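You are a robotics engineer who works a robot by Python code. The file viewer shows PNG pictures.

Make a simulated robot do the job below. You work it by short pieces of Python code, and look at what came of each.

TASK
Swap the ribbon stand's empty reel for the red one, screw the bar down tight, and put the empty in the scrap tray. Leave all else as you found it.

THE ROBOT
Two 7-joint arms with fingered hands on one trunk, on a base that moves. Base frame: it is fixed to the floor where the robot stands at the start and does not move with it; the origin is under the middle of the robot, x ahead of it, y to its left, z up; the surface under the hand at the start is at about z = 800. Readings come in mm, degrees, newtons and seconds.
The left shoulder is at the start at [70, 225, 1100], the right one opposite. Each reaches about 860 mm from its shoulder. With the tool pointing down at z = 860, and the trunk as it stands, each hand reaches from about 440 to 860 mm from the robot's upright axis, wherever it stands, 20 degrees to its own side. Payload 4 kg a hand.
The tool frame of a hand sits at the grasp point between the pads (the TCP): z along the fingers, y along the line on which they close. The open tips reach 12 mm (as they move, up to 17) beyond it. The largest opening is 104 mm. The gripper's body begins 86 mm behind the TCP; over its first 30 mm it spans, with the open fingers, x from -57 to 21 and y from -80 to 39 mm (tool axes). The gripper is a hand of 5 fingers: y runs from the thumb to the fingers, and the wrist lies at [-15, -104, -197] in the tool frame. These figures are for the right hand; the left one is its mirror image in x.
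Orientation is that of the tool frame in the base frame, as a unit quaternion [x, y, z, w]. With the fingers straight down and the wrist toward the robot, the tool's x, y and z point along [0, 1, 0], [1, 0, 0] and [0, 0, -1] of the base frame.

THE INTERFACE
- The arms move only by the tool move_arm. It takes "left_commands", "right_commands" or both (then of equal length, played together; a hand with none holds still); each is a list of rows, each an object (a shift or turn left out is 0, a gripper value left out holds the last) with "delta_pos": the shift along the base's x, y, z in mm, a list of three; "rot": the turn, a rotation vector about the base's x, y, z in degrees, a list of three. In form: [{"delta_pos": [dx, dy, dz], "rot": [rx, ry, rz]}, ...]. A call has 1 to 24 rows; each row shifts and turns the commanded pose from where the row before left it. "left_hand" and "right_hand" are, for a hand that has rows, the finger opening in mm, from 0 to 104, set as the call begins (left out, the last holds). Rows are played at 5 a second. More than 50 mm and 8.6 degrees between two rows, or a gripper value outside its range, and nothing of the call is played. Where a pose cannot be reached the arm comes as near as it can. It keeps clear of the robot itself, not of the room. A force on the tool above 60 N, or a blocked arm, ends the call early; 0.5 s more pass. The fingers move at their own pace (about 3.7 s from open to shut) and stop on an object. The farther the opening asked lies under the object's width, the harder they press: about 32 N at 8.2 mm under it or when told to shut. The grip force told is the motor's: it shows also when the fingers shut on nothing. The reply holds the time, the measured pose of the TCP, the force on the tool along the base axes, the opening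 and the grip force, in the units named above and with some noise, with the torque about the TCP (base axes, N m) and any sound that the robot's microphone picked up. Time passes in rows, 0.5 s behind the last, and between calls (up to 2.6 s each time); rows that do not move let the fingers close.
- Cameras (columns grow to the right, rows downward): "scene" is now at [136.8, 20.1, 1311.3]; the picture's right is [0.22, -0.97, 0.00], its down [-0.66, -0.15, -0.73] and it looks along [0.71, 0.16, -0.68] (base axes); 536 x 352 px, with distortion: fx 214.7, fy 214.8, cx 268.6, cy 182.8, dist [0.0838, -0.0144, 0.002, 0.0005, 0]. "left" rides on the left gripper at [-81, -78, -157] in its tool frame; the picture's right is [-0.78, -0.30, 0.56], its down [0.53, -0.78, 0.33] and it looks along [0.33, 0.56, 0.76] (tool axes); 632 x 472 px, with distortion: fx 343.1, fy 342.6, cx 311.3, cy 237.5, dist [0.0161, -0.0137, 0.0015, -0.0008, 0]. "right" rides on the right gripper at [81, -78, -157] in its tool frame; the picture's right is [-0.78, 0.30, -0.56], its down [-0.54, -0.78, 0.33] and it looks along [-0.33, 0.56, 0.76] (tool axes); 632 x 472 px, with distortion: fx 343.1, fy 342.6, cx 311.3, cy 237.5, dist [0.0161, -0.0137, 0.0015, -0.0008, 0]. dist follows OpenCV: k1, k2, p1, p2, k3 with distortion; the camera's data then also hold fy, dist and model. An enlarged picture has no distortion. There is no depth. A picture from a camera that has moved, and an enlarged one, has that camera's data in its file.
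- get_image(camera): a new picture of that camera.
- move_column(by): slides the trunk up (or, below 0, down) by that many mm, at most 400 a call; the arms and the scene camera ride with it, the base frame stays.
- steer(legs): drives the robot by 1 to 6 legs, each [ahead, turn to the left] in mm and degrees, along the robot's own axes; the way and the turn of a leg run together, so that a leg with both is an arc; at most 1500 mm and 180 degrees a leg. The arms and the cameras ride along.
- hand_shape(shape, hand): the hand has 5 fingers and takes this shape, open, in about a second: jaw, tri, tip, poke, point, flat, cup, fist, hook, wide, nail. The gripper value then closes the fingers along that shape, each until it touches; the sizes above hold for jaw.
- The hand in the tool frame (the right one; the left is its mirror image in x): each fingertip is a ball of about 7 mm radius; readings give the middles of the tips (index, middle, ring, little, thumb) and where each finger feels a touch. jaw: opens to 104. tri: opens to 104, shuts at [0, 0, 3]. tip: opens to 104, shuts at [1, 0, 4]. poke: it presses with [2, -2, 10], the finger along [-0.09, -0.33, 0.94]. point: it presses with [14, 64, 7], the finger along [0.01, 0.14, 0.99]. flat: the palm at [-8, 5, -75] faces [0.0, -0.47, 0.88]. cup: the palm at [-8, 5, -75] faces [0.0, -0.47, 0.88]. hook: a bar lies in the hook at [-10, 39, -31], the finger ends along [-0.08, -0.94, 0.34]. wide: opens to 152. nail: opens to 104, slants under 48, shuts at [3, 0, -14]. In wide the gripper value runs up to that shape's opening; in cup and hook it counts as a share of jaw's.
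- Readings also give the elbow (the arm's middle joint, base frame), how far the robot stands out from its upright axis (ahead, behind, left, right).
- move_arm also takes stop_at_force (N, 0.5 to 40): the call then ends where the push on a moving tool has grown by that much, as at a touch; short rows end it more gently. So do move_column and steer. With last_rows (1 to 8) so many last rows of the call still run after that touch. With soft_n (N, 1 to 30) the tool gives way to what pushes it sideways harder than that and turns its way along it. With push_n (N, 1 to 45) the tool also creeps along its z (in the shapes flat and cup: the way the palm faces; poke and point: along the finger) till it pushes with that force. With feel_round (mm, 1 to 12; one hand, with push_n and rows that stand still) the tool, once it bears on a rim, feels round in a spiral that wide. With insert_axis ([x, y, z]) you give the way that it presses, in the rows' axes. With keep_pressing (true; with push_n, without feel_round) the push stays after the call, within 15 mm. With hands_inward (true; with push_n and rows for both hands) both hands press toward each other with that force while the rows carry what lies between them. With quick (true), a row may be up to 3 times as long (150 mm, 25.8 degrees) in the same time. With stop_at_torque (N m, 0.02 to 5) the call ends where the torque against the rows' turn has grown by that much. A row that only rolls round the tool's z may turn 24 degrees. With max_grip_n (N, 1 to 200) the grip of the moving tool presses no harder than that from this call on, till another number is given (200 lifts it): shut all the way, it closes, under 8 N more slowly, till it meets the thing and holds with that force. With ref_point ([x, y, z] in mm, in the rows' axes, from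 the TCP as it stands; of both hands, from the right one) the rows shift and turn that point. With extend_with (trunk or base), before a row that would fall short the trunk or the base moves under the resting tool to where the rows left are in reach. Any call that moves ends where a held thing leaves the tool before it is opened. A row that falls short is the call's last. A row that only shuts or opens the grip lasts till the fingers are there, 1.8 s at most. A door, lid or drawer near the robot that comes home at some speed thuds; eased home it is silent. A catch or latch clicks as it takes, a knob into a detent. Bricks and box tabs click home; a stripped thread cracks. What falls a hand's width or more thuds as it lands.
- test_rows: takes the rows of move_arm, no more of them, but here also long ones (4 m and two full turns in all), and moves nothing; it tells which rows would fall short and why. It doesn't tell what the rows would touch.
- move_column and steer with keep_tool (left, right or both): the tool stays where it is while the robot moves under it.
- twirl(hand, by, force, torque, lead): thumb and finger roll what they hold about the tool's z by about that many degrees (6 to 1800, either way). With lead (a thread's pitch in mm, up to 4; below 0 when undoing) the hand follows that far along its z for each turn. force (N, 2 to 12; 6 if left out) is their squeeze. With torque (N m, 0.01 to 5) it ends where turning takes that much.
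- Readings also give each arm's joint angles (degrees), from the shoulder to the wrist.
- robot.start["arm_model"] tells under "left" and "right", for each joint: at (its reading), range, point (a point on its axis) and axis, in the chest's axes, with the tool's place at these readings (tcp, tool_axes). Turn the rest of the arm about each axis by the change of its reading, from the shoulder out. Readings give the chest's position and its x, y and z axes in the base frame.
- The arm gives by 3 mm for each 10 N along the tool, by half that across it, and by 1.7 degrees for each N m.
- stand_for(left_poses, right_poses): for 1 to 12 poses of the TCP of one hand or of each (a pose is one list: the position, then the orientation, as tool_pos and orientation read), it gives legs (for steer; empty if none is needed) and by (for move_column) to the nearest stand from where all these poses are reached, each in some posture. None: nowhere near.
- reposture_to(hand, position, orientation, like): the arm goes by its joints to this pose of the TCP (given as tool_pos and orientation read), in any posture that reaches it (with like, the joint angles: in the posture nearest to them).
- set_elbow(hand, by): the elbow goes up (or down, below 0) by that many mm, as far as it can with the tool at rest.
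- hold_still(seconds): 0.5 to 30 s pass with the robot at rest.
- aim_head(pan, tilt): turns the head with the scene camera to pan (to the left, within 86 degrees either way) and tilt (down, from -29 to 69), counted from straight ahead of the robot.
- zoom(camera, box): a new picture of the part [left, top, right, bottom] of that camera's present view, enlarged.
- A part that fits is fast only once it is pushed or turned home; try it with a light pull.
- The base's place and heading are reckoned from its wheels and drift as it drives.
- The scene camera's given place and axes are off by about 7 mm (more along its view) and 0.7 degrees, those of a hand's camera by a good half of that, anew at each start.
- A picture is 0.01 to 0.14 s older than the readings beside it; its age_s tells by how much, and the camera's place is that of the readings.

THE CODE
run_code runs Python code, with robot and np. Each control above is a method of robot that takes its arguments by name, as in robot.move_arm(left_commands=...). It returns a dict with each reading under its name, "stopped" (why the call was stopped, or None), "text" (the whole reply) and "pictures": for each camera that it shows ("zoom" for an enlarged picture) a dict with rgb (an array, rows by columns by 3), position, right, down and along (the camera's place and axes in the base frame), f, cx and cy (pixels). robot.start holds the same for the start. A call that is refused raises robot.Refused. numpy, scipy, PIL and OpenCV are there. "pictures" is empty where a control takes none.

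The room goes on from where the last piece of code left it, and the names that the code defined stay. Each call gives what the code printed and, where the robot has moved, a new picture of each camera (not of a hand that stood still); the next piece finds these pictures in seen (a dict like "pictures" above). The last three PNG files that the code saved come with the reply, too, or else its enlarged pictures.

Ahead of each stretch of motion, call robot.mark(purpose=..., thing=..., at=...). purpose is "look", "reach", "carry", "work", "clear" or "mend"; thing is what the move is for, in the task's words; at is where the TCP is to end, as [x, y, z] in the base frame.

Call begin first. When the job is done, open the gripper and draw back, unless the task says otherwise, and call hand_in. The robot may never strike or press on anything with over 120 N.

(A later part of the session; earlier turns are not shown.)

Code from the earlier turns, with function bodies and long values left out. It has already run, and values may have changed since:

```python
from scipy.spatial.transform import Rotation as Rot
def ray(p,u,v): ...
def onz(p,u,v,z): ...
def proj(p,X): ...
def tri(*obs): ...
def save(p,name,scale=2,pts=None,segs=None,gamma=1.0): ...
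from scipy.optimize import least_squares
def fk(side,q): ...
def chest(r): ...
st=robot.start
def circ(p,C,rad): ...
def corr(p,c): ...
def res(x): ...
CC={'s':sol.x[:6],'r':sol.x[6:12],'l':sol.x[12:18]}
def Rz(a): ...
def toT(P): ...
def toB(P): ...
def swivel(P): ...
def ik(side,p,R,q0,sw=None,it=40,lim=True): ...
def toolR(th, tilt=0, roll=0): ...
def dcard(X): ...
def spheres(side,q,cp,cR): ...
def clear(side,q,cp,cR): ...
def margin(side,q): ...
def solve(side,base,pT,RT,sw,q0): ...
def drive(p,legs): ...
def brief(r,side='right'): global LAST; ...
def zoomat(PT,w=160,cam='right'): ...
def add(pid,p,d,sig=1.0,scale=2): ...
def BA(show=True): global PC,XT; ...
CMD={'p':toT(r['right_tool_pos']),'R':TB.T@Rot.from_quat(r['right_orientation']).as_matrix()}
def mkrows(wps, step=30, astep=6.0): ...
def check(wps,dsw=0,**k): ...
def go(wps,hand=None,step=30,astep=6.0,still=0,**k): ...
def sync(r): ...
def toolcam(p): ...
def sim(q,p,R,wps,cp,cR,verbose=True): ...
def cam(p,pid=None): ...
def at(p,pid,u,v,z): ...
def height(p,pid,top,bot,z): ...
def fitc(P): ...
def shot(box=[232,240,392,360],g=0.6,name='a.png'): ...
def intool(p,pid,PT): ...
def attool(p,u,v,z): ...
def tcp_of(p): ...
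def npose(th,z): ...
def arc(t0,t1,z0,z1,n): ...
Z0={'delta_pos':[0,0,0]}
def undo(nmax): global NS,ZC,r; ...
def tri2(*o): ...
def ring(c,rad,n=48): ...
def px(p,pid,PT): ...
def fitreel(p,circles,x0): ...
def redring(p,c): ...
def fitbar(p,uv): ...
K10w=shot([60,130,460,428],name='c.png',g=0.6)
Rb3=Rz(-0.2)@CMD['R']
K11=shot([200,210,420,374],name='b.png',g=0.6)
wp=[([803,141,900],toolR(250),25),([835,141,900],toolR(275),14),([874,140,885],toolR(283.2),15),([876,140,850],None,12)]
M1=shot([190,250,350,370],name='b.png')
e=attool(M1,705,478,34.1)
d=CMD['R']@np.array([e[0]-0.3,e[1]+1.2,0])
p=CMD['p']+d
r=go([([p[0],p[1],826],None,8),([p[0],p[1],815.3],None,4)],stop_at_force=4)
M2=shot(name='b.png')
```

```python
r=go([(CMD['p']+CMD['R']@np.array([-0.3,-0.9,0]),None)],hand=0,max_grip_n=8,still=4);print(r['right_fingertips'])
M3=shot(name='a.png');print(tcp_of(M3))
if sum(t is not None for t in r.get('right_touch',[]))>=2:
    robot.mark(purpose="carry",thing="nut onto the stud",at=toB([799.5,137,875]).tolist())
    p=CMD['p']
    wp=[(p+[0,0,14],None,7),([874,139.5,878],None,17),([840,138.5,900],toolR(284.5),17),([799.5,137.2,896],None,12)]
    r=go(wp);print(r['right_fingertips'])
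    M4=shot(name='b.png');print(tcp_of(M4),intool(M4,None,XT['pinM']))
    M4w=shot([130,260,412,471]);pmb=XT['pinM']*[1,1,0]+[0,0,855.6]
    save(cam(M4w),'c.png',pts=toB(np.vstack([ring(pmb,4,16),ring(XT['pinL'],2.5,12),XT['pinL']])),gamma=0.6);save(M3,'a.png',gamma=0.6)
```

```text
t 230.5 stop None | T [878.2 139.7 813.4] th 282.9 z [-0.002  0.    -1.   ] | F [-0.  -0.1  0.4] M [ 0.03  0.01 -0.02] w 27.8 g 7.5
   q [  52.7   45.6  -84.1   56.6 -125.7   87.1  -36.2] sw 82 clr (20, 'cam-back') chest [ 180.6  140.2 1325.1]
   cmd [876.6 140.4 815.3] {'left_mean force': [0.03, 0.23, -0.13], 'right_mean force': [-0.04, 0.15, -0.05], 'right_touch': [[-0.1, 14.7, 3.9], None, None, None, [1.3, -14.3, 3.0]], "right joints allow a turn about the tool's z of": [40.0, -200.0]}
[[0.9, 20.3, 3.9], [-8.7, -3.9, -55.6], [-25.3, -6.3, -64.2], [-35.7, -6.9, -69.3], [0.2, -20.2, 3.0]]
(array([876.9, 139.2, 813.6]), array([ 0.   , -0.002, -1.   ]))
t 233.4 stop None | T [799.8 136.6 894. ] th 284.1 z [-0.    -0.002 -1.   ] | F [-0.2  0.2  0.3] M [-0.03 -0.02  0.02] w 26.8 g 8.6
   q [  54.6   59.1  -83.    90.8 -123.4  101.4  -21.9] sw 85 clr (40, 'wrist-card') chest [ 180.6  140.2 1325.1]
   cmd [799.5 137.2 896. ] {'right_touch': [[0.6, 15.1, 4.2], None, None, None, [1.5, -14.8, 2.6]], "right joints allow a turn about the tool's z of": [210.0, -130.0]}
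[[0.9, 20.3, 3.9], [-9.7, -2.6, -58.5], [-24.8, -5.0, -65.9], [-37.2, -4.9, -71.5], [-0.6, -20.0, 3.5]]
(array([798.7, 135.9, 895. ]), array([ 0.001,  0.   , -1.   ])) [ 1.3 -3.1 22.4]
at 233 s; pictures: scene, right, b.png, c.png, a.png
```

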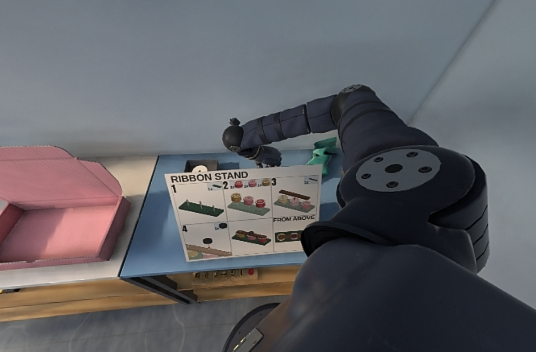

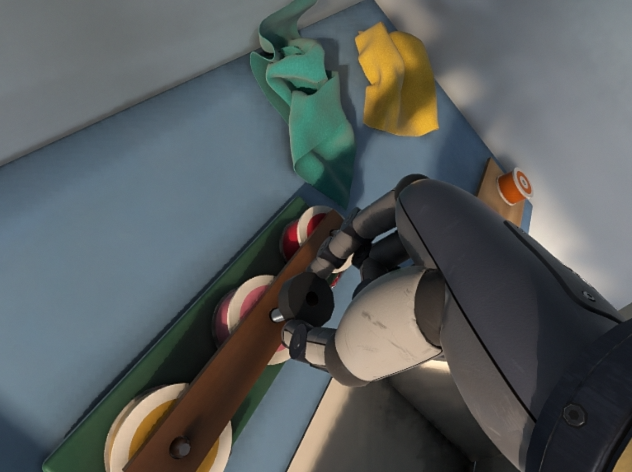

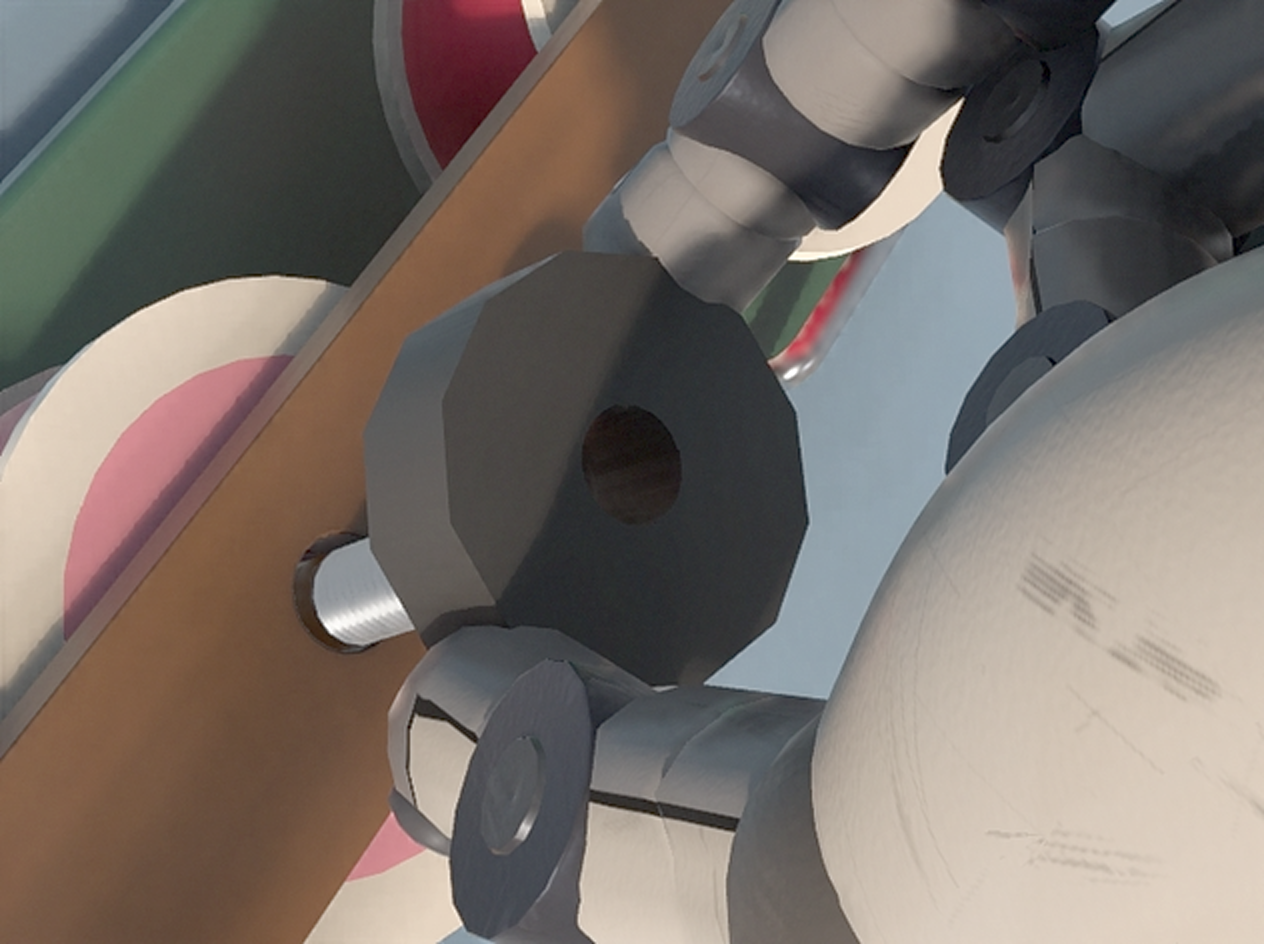

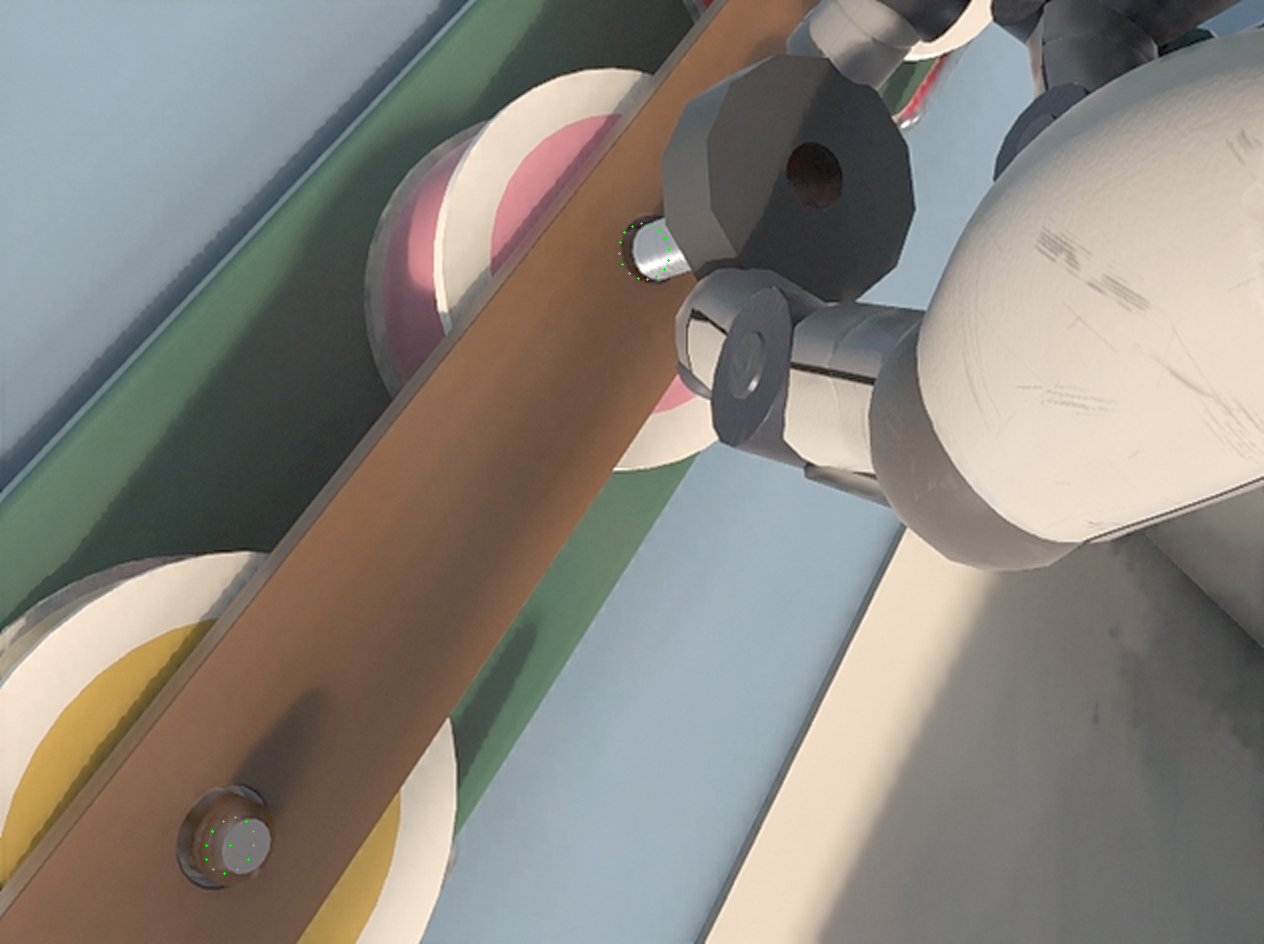

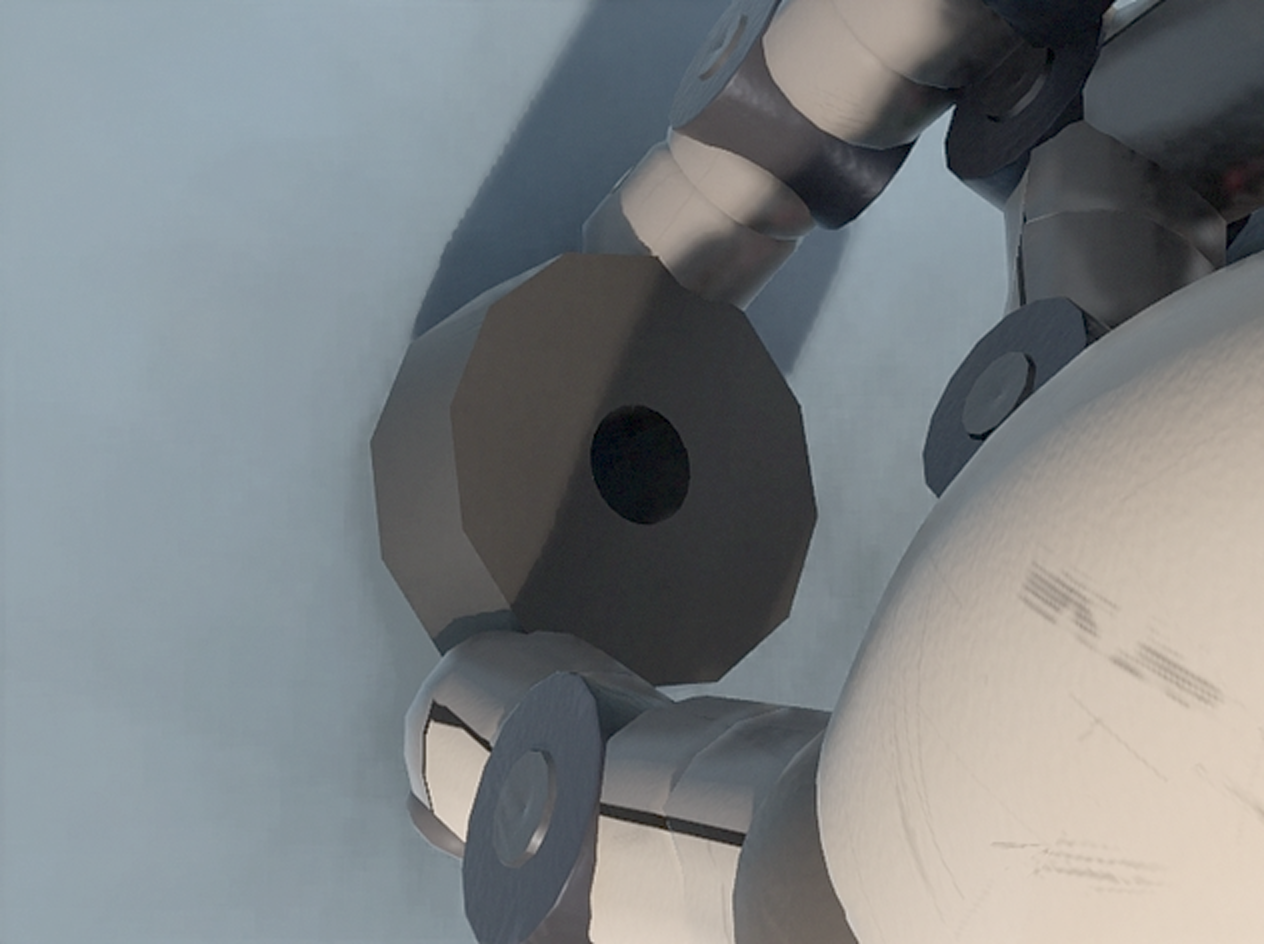

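```python
for z in (38.4,39.4): print('stud',attool(M4,356,590,z),'pinL',attool(M4w,246,846,z-6.6)-CMD['R'].T@(XT['pinL']-XT['pinM']))
def fitnut(p,top,bot):
    tc=corr(toolcam(p),CC['r']);P0=np.array([attool(p,u,v,-1) for u,v in top]);c=attool(p,*np.mean(top,0),-1)*0
    k=np.round((np.degrees(np.arctan2(P0[:,1],P0[:,0]))-15)/30);a=np.radians(k*30+15)
    M=np.c_[16*np.cos(a),16*np.sin(a),0*a];M=np.vstack([M,M[:len(bot)]+[0,0,11]]);U=np.array(top+bot,float)
    f=lambda x,P:Rot.from_rotvec(x[3:],degrees=True).apply(P)+x[:3]
    s=least_squares(lambda x:np.r_[((proj(tc,f(x,M))+.5)*2-.5-U).ravel(),(x[2]+1.2)*5],[0,0,-1,0,0,0]);print(s.x.round(2),np.abs(s.fun).max().round(1),f(s.x,np.array([0,0,14.])).round(2))
fitnut(M3,[(450,413),(462,529),(491,309),(566,254),(656,256),(742,310),(801,403),(818,515),(789,616),(718,682)],[(371,444),(381,557)])
fitnut(M4,[(442,403),(451,521),(485,303),(561,251),(654,256),(740,313),(795,410),(809,521),(776,622),(705,686)],[(363,437),(371,551)])
```

```text
stud [-0.11152244 -2.0953902  38.4       ] pinL [-0.61158156 -2.81860251 21.42504447]
stud [-0.53439724 -1.7027384  39.4       ] pinL [-0.93263757 -2.84392169 22.42504447]
[-0.55  0.95 -0.97  0.22  0.6   0.15] 2.7 [-0.41  0.9  13.03]
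[ 0.18  0.58 -1.11  0.51  0.64  2.04] 2.6 [ 0.34  0.45 12.89]
at 233 s; pictures: none, as the robot has not moved
```

```python
r=go([(CMD['p']+[-1.3,2.3,-6],None,3)])
M5=shot(name='b.png');print(tcp_of(M5),intool(M5,None,XT['pinM']),px(M5,None,pmb))
M5w=shot([130,260,412,471],name='c.png');print(px(M5w,None,XT['pinL']))
```

```text
t 234.2 stop None | T [797.1 138.2 888.2] th 284.1 z [-0.    -0.002 -1.   ] | F [ 0.   0.4 -0.1] M [-0.02 -0.02  0.  ] w 26.7 g 8.1
   q [  54.2   58.3  -83.1   90.1 -123.6  101.   -21.6] sw 85 clr (37, 'wrist-card') chest [ 180.6  140.2 1325.1]
   cmd [798.2 139.5 890. ] {'right_touch': [[1.3, 15.2, 4.3], None, None, None, [2.4, -14.6, 3.4]], "right joints allow a turn about the tool's z of": [210.0, -130.0]}
(array([797.6, 140.2, 889.5]), array([ 0., -0., -1.])) [ 1.3  1.3 16.9] [[382.8 534.5]]
[[266.8 806.1]]
at 234 s; pictures: scene, right, b.png, c.png
```

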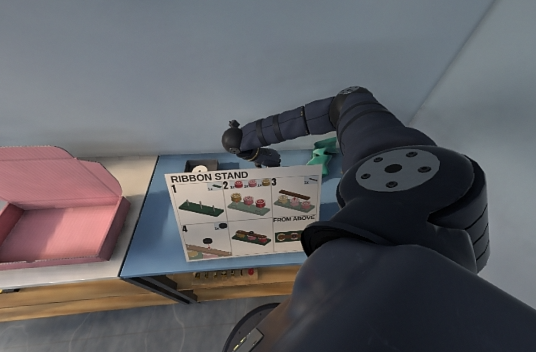

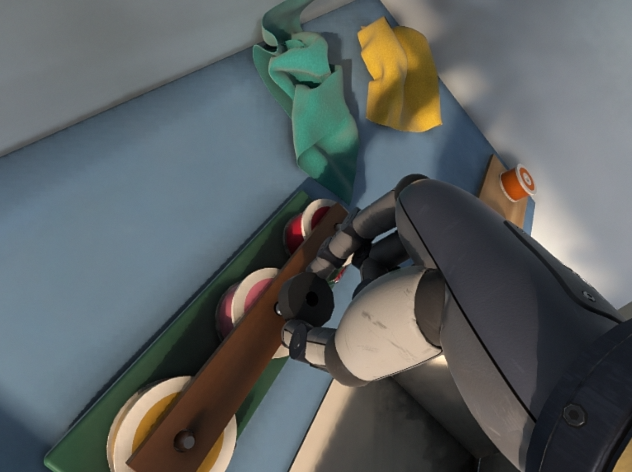

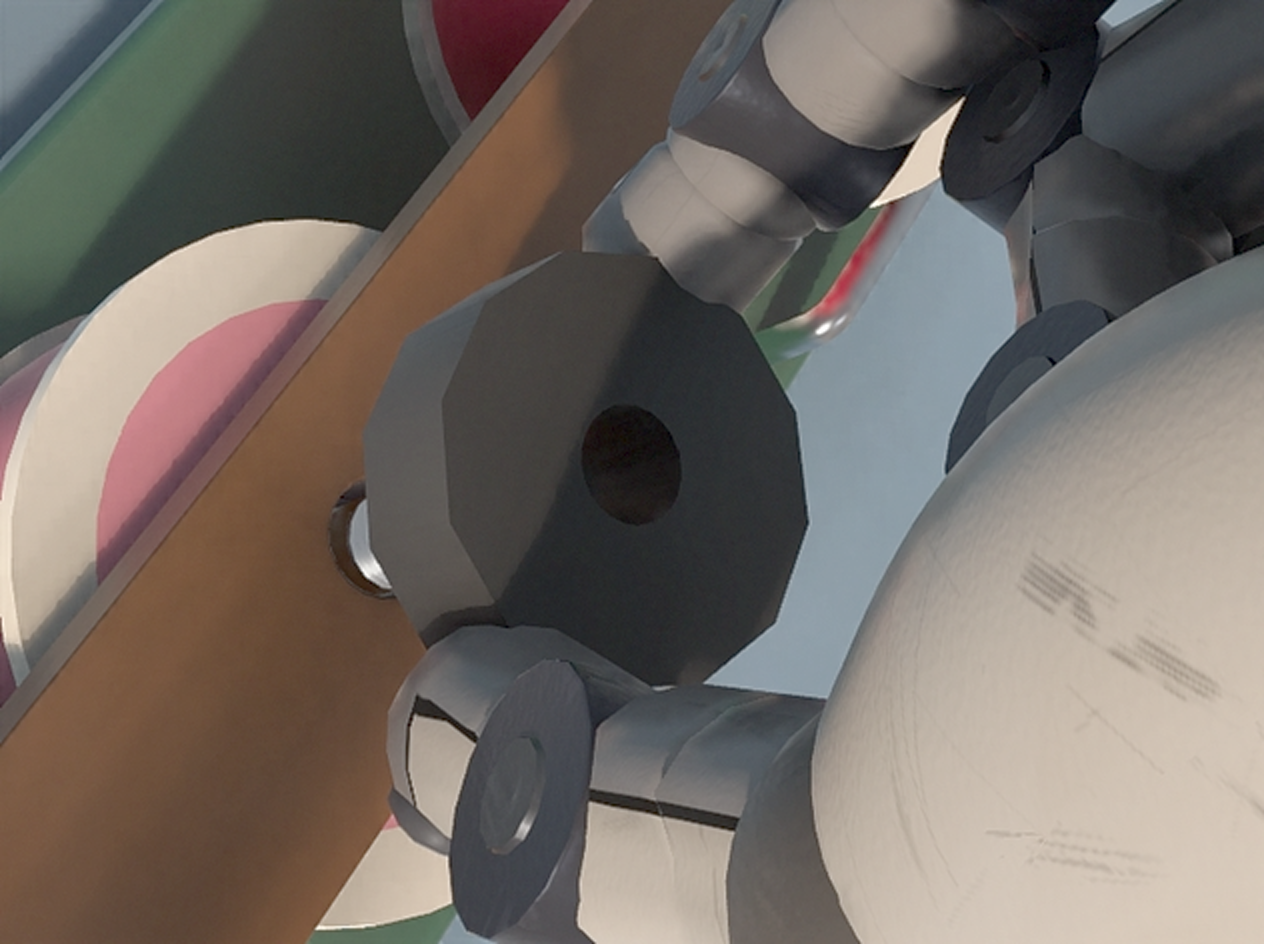

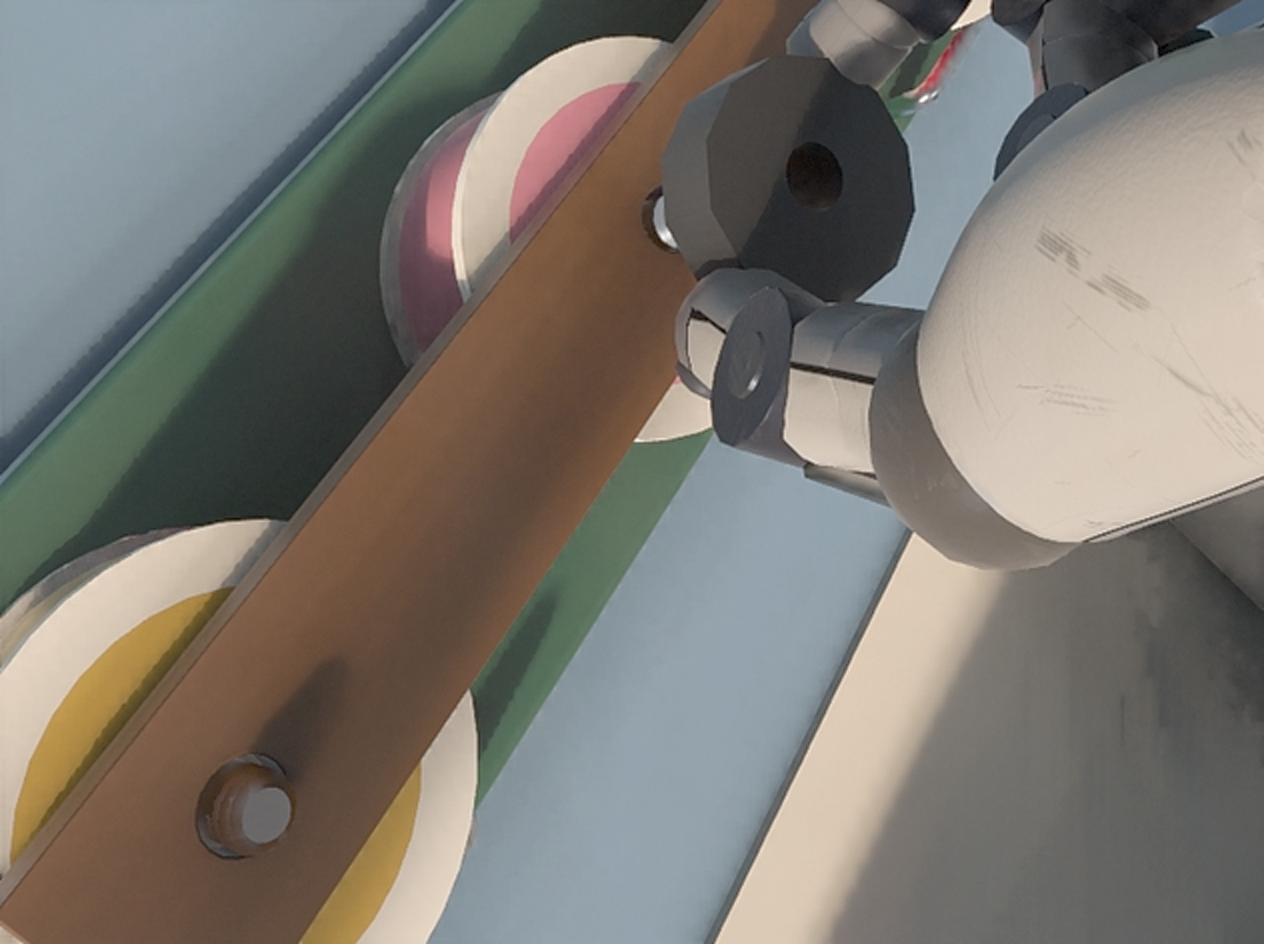

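```python
p=CMD['p']+[0.4,-0.3,0]
r=go([([p[0],p[1],888],None,2),([p[0],p[1],874],None,1.4)],stop_at_force=3);print(r['text'][-300:])
M6=shot(name='b.png');print(tcp_of(M6),intool(M6,None,XT['pinM']))
```

```text
t 235.9 stop stopped in row 6 (right hand): the force on the tool changed by as much as was asked; the commanded pose now lies on the row's line, as far along as the tool got | T [799.4 138.3 885.7] th 284.1 z [-0.    -0.002 -1.   ] | F [-0.5  1.2 -0.3] M [0.   0.01 0.03] w 25.3 g 8.3
   q [  53.9   58.   -83.3   89.4 -123.8  100.4  -21.8] sw 85 clr (36, 'wrist-card') chest [ 180.5  140.3 1325.1]
   cmd [799.4 138.3 885.7] {'right_touch': [[-0.6, 14.8, 3.2], None, None, None, [1.1, -14.0, 2.5]], "right joints allow a turn about the tool's z of": [210.0, -130.0], 'stopped in row 6 (right hand)': "the force on the tool changed by as much as was asked; the commanded pose now lies on the row's line, as far along as the tool got"}
25.7, 191.0, 1325.1]
chest axes: [[0.4229, 0.9062, -0.0001], [-0.9062, 0.4229, -0.0001], [0.0, 0.0002, 1.0]]
head pan, tilt: [-50.0, 54.9]
stopped in row 6 (right hand): the force on the tool changed by as much as was asked; the commanded pose now lies on the row's line, as far along as the tool got
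(array([799. , 140. , 885.1]), array([-0.001,  0.   , -1.   ])) [ 0.   0.8 12.5]
at 236 s; pictures: scene, right, b.png
```

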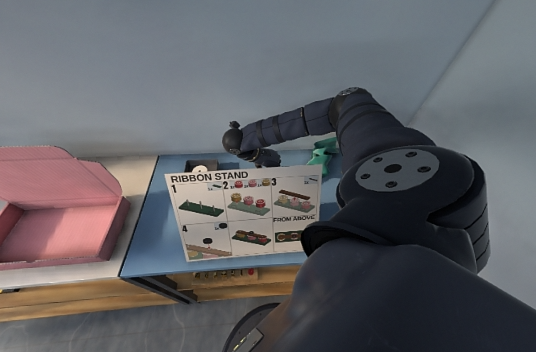

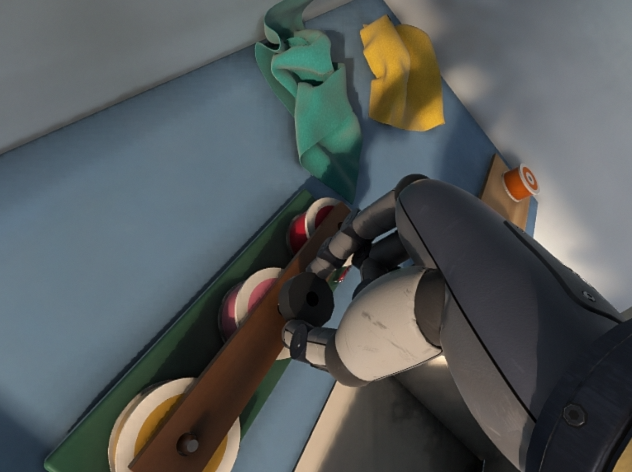

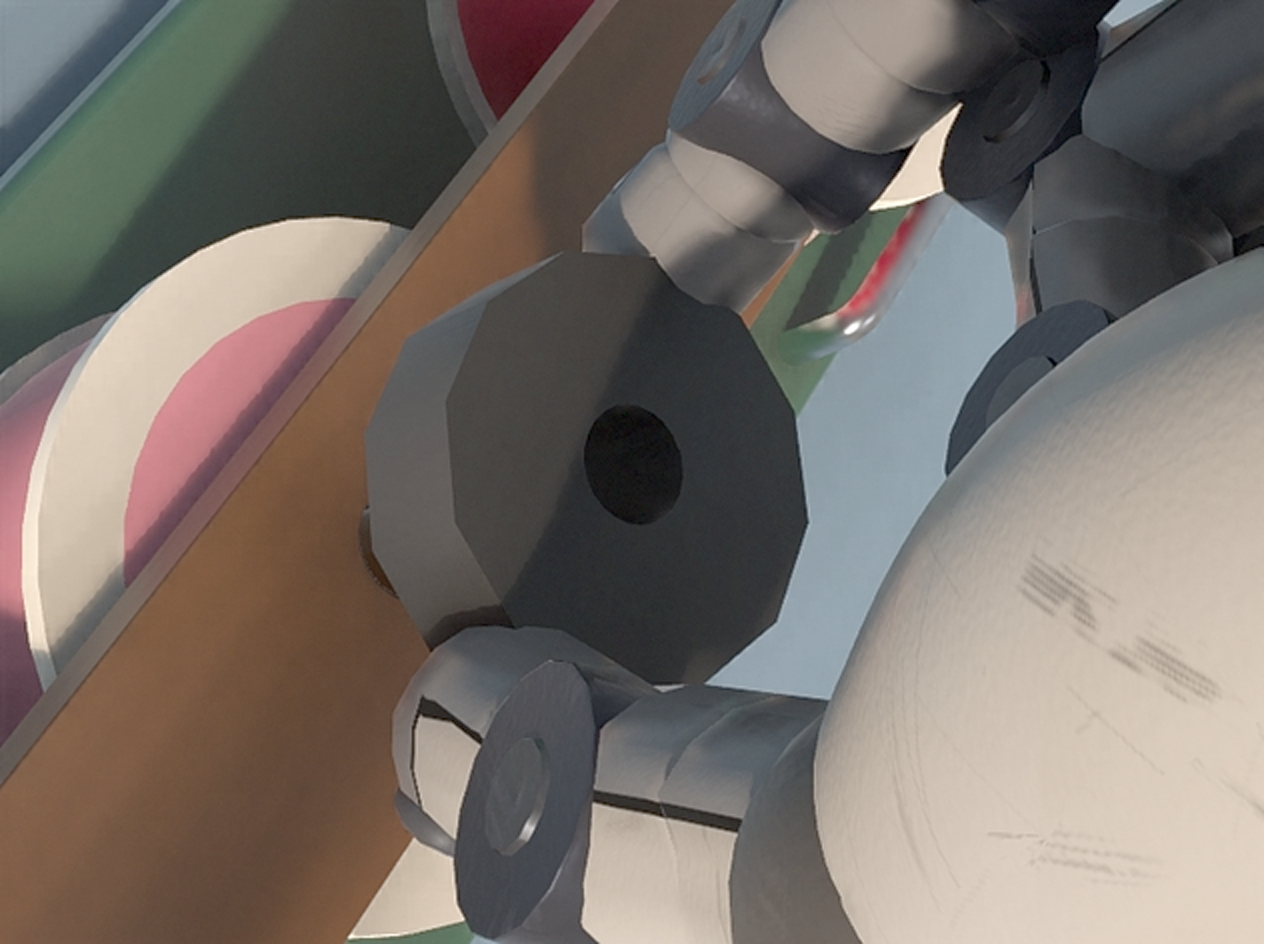

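```python
print(attool(M6,424,537,29.5))
r=go([(CMD['p']+[-0.8,-0.1,0],None)],still=6,push_n=3)
M7=shot(name='b.png');print(tcp_of(M7),intool(M7,None,XT['pinM']))
```

```text
[-0.19949906  1.03371457 29.5       ]
t 237.5 stop None | T [798.7 138.5 880.7] th 284.1 z [ 0.  0. -1.] | F [-0.8  2.5  1.4] M [ 0.04 -0.01 -0.02] w 25.3 g 7.7
   q [  53.5   57.9  -83.4   89.1 -124.    99.8  -21.7] sw 84 clr (35, 'wrist-card') chest [ 180.4  140.7 1325.1]
   cmd [798.7 138.5 880.7] {'left_mean force': [0.15, -0.06, 0.0], 'right_mean force': [-0.73, 1.99, 0.92], 'right_touch': [[0.0, 15.6, 3.3], None, None, None, [1.1, -15.2, 3.4]], "right joints allow a turn about the tool's z of": [210.0, -90.0]}
(array([798.5, 139. , 879.9]), array([ 0.003,  0.001, -1.   ])) [0.7 0.  7.3]
at 238 s; pictures: scene, right, b.png
```

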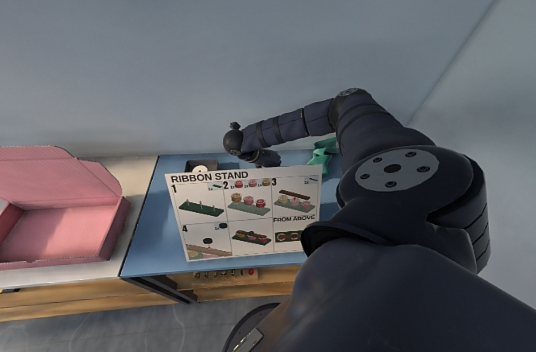

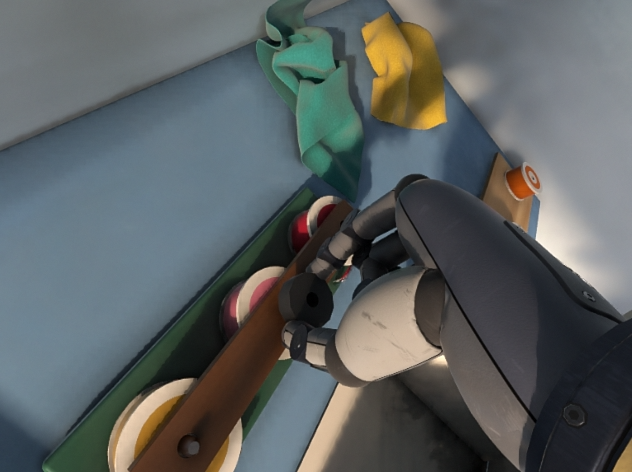

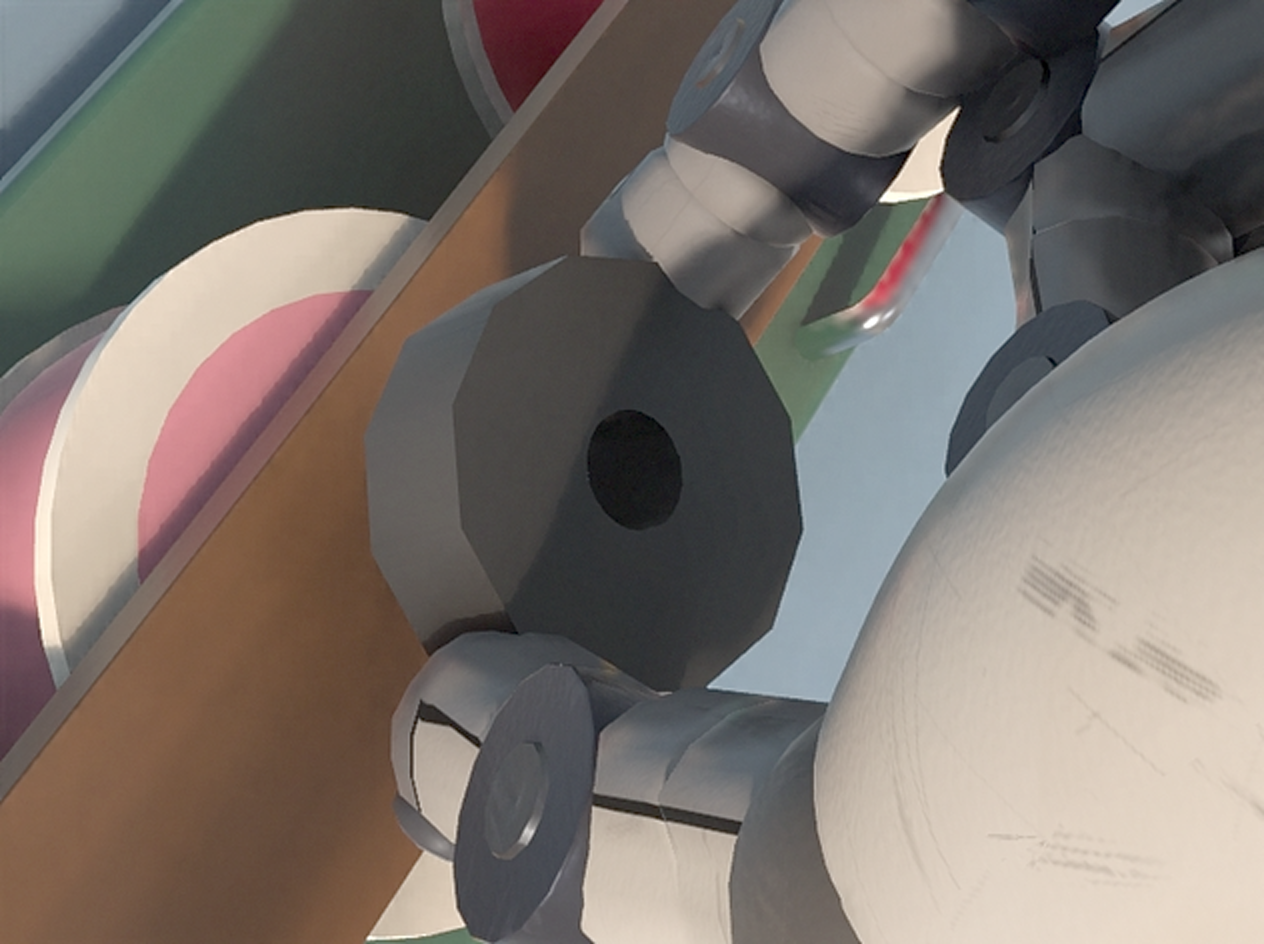

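```python
fitnut(M7,[(453,409),(463,527),(493,308),(567,256),(657,261),(738,317),(790,415),(803,526),(773,628),(705,690)],[(364,437),(372,552)])
r=go([(CMD['p']+[0.1,0.5,-0.3],None)],still=6,push_n=3)
M8=shot(name='b.png');print(tcp_of(M8),intool(M8,None,XT['pinM']))
```

```text
[-0.23  0.38 -1.03  0.91  4.3   1.38] 2.8 [ 0.82  0.17 12.92]
t 239.2 stop None | T [799.2 138.8 874.7] th 284.2 z [ 0.     0.002 -1.   ] | F [-0.2  2.8 -0.6] M [ 0.    0.03 -0.01] w 25.2 g 7.8
   q [  53.1   57.3  -83.6   88.2 -124.3   99.3  -21.7] sw 84 clr (34, 'fore-card') chest [ 180.9  140.5 1325.1]
   cmd [799.2 138.8 874.7] {'left_mean force': [-0.07, -0.18, 0.14], 'right_mean force': [-0.09, 1.62, 0.05], 'right_touch': [[-0.5, 15.0, 4.5], None, None, None, [2.8, -15.5, 3.5]], "right joints allow a turn about the tool's z of": [210.0, -130.0]}
(array([799.9, 139.4, 874.6]), array([ 0.001,  0.   , -1.   ])) [-0.7  0.   2. ]
at 239 s; pictures: scene, right, b.png
```

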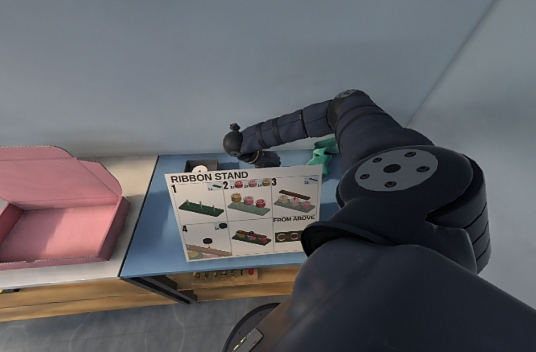

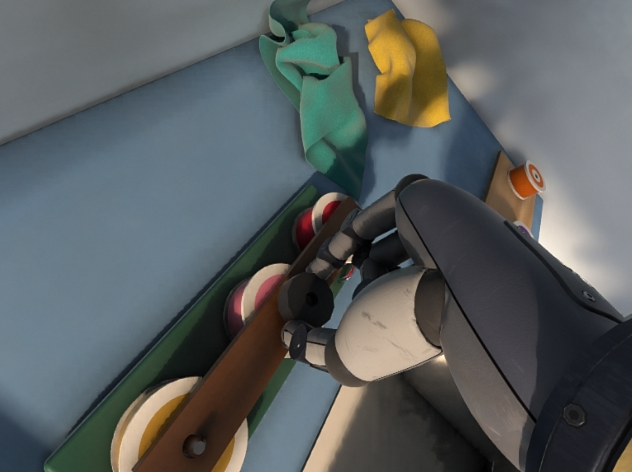

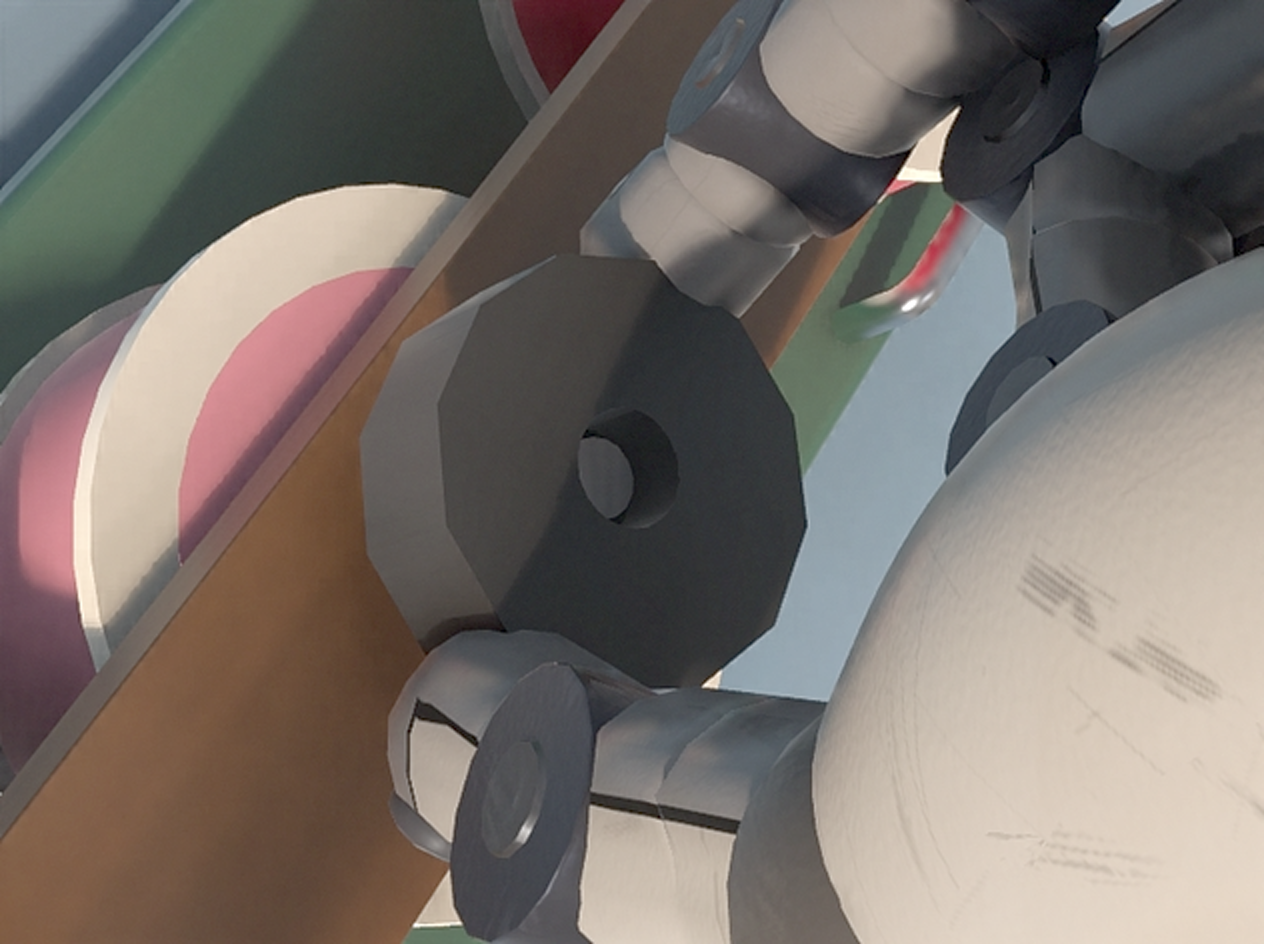

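```python
AX=np.array([800.8,139.3]);OFF=np.array([1.5,0.3,0])
robot.mark(purpose="work",thing="nut: screw the bar down",at=toB([801,140,869]).tolist())
z=CMD['p'][2]
r=go([npose(284,z-0.3)]+arc(284,104,z-0.3,z-1.0,12),astep=24,push_n=3,stop_at_torque=0.15,still=2)
M9=shot(name='b.png');print(tcp_of(M9),intool(M9,None,XT['pinM']))
```

```text
t 242.4 stop None | T [801.6 139.5 873. ] th 103.7 z [-0.006  0.004 -1.   ] | F [-0.5 -0.2  4.3] M [ 0.02  0.02 -0.01] w 26.5 g 8.2
   q [ 18.4  73.5 -47.3  79.6 -58.4  46.4  97.4] sw 77 clr (41, 'cam-card') chest [ 179.9  140.1 1325.1]
   cmd [801.6 139.5 873. ] {'left_mean force': [0.01, -0.03, 0.25], 'right_mean force': [-1.11, -0.24, 2.5], 'right_touch': [[-0.4, 15.0, 5.0], None, None, None, [2.1, -14.8, 2.3]], "right joints allow a turn about the tool's z of": [30.0, -310.0]}
(array([799.6, 138.9, 874.1]), array([-0.005,  0.005, -1.   ])) [0.3 0.3 1.5]
at 242 s; pictures: scene, right, b.png
```

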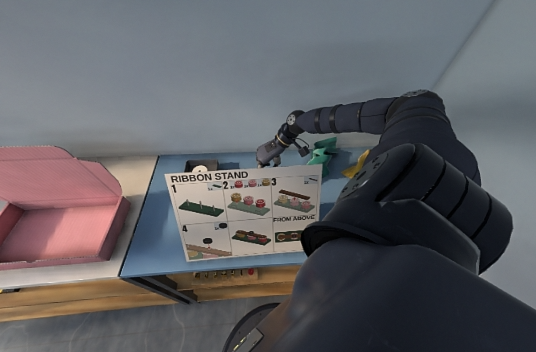

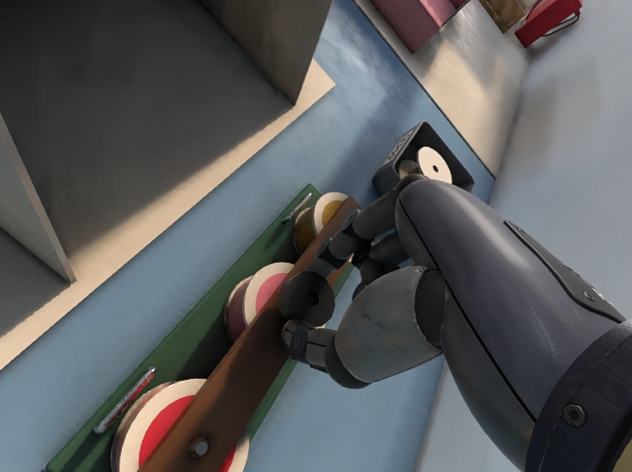

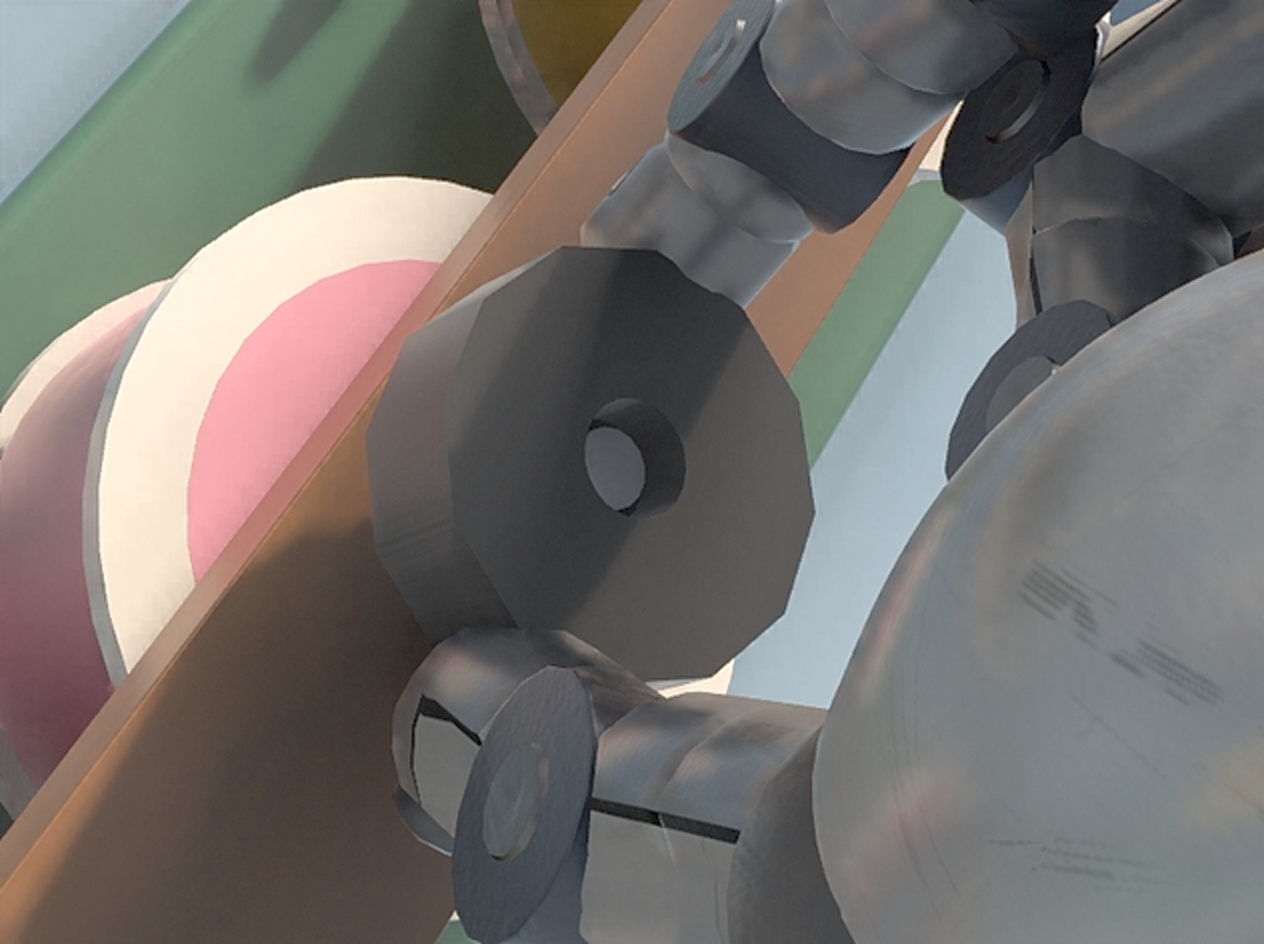

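```python
AX=np.array([800.8,139.0]);OFF=np.array([1.6,-0.7,0])
ZC=CMD['p'][2]+1.3;NT=1;TH=104
def doup(nmax,grip=8,tq=0.12):
    global NT,ZC,r,TH
    for i in range(nmax):
        r=robot.move_arm(right_commands=[Z0]+mkrows(arc(TH,284,CMD['p'][2],ZC,9),30,24)[0],right_hand=40)
        CMD['p'],CMD['R']=npose(284,ZC)[:2]
        if r['stopped']: brief(r);return
        r=robot.move_arm(right_commands=[Z0]+mkrows(arc(284,104,ZC,ZC-1.0,11),30,24)[0],right_hand=0,max_grip_n=grip,stop_at_torque=tq)
        CMD['p'],CMD['R']=npose(104,ZC-1.0)[:2];ZC-=0.73;NT+=1;TH=104
        brief(r);print(NT,round(ZC,1),{a:r[a] for a in r if a not in st and 'left' not in a})
        p=shot(name='s%d.png'%(NT%2));print(tcp_of(p))
        if r['stopped']: sync(r);return
        if np.abs(r['right_ft_force']).max()>7: return
doup(3)
```

```text
t 250.4 stop None | T [801.8 139.4 871.4] th 104.1 z [-0.002 -0.004 -1.   ] | F [-1.  -0.2  0.1] M [0.03 0.01 0.  ] w 24.3 g 7.9
   q [ 18.1  72.9 -46.2  79.6 -60.4  47.1  98.5] sw 79 clr (42, 'cam-card') chest [ 180.6  140.3 1325.1]
2 873.6 {'right_touch': [[-1.0, 14.5, 4.0], None, None, None, [1.2, -15.4, 2.5]], "right joints allow a turn about the tool's z of": [30.0, -270.0]}
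(array([800.2, 140.3, 872.2]), array([-0.004, -0.005, -1.   ]))
t 257.4 stop None | T [800.7 139.2 869.9] th 103.8 z [-0.004 -0.002 -1.   ] | F [-3.3 -0.1  0.4] M [-0.   -0.01  0.06] w 22.1 g 7.2
   q [ 17.   72.6 -45.   79.5 -60.5  47.   98.5] sw 79 clr (42, 'cam-card') chest [ 179.8  141.6 1323.7]
3 872.8 {'right_touch': [[-0.2, 14.0, 4.4], None, None, None, [0.6, -16.1, 3.2]], "right joints allow a turn about the tool's z of": [30.0, -310.0]}
(array([799. , 141.5, 870.1]), array([-0.002, -0.002, -1.   ]))
t 264.7 stop None | T [800.8 139.7 868.7] th 104.4 z [ 0.004  0.002 -1.   ] | F [-1.5  2.3  1.5] M [0.03 0.05 0.02] w 24.2 g 7.2
   q [ 16.2  72.4 -44.1  79.4 -60.7  47.   97.6] sw 79 clr (44, 'cam-card') chest [ 181.   141.6 1324. ]
4 872.1 {'right_touch': [[0.1, 13.6, 3.5], None, None, None, [0.2, -15.2, 3.1]], "right joints allow a turn about the tool's z of": [30.0, -260.0]}
(array([800.6, 140.6, 869.3]), array([ 0.005,  0.003, -1.   ]))
at 265 s; pictures: scene, right, s1.png, s0.png
```

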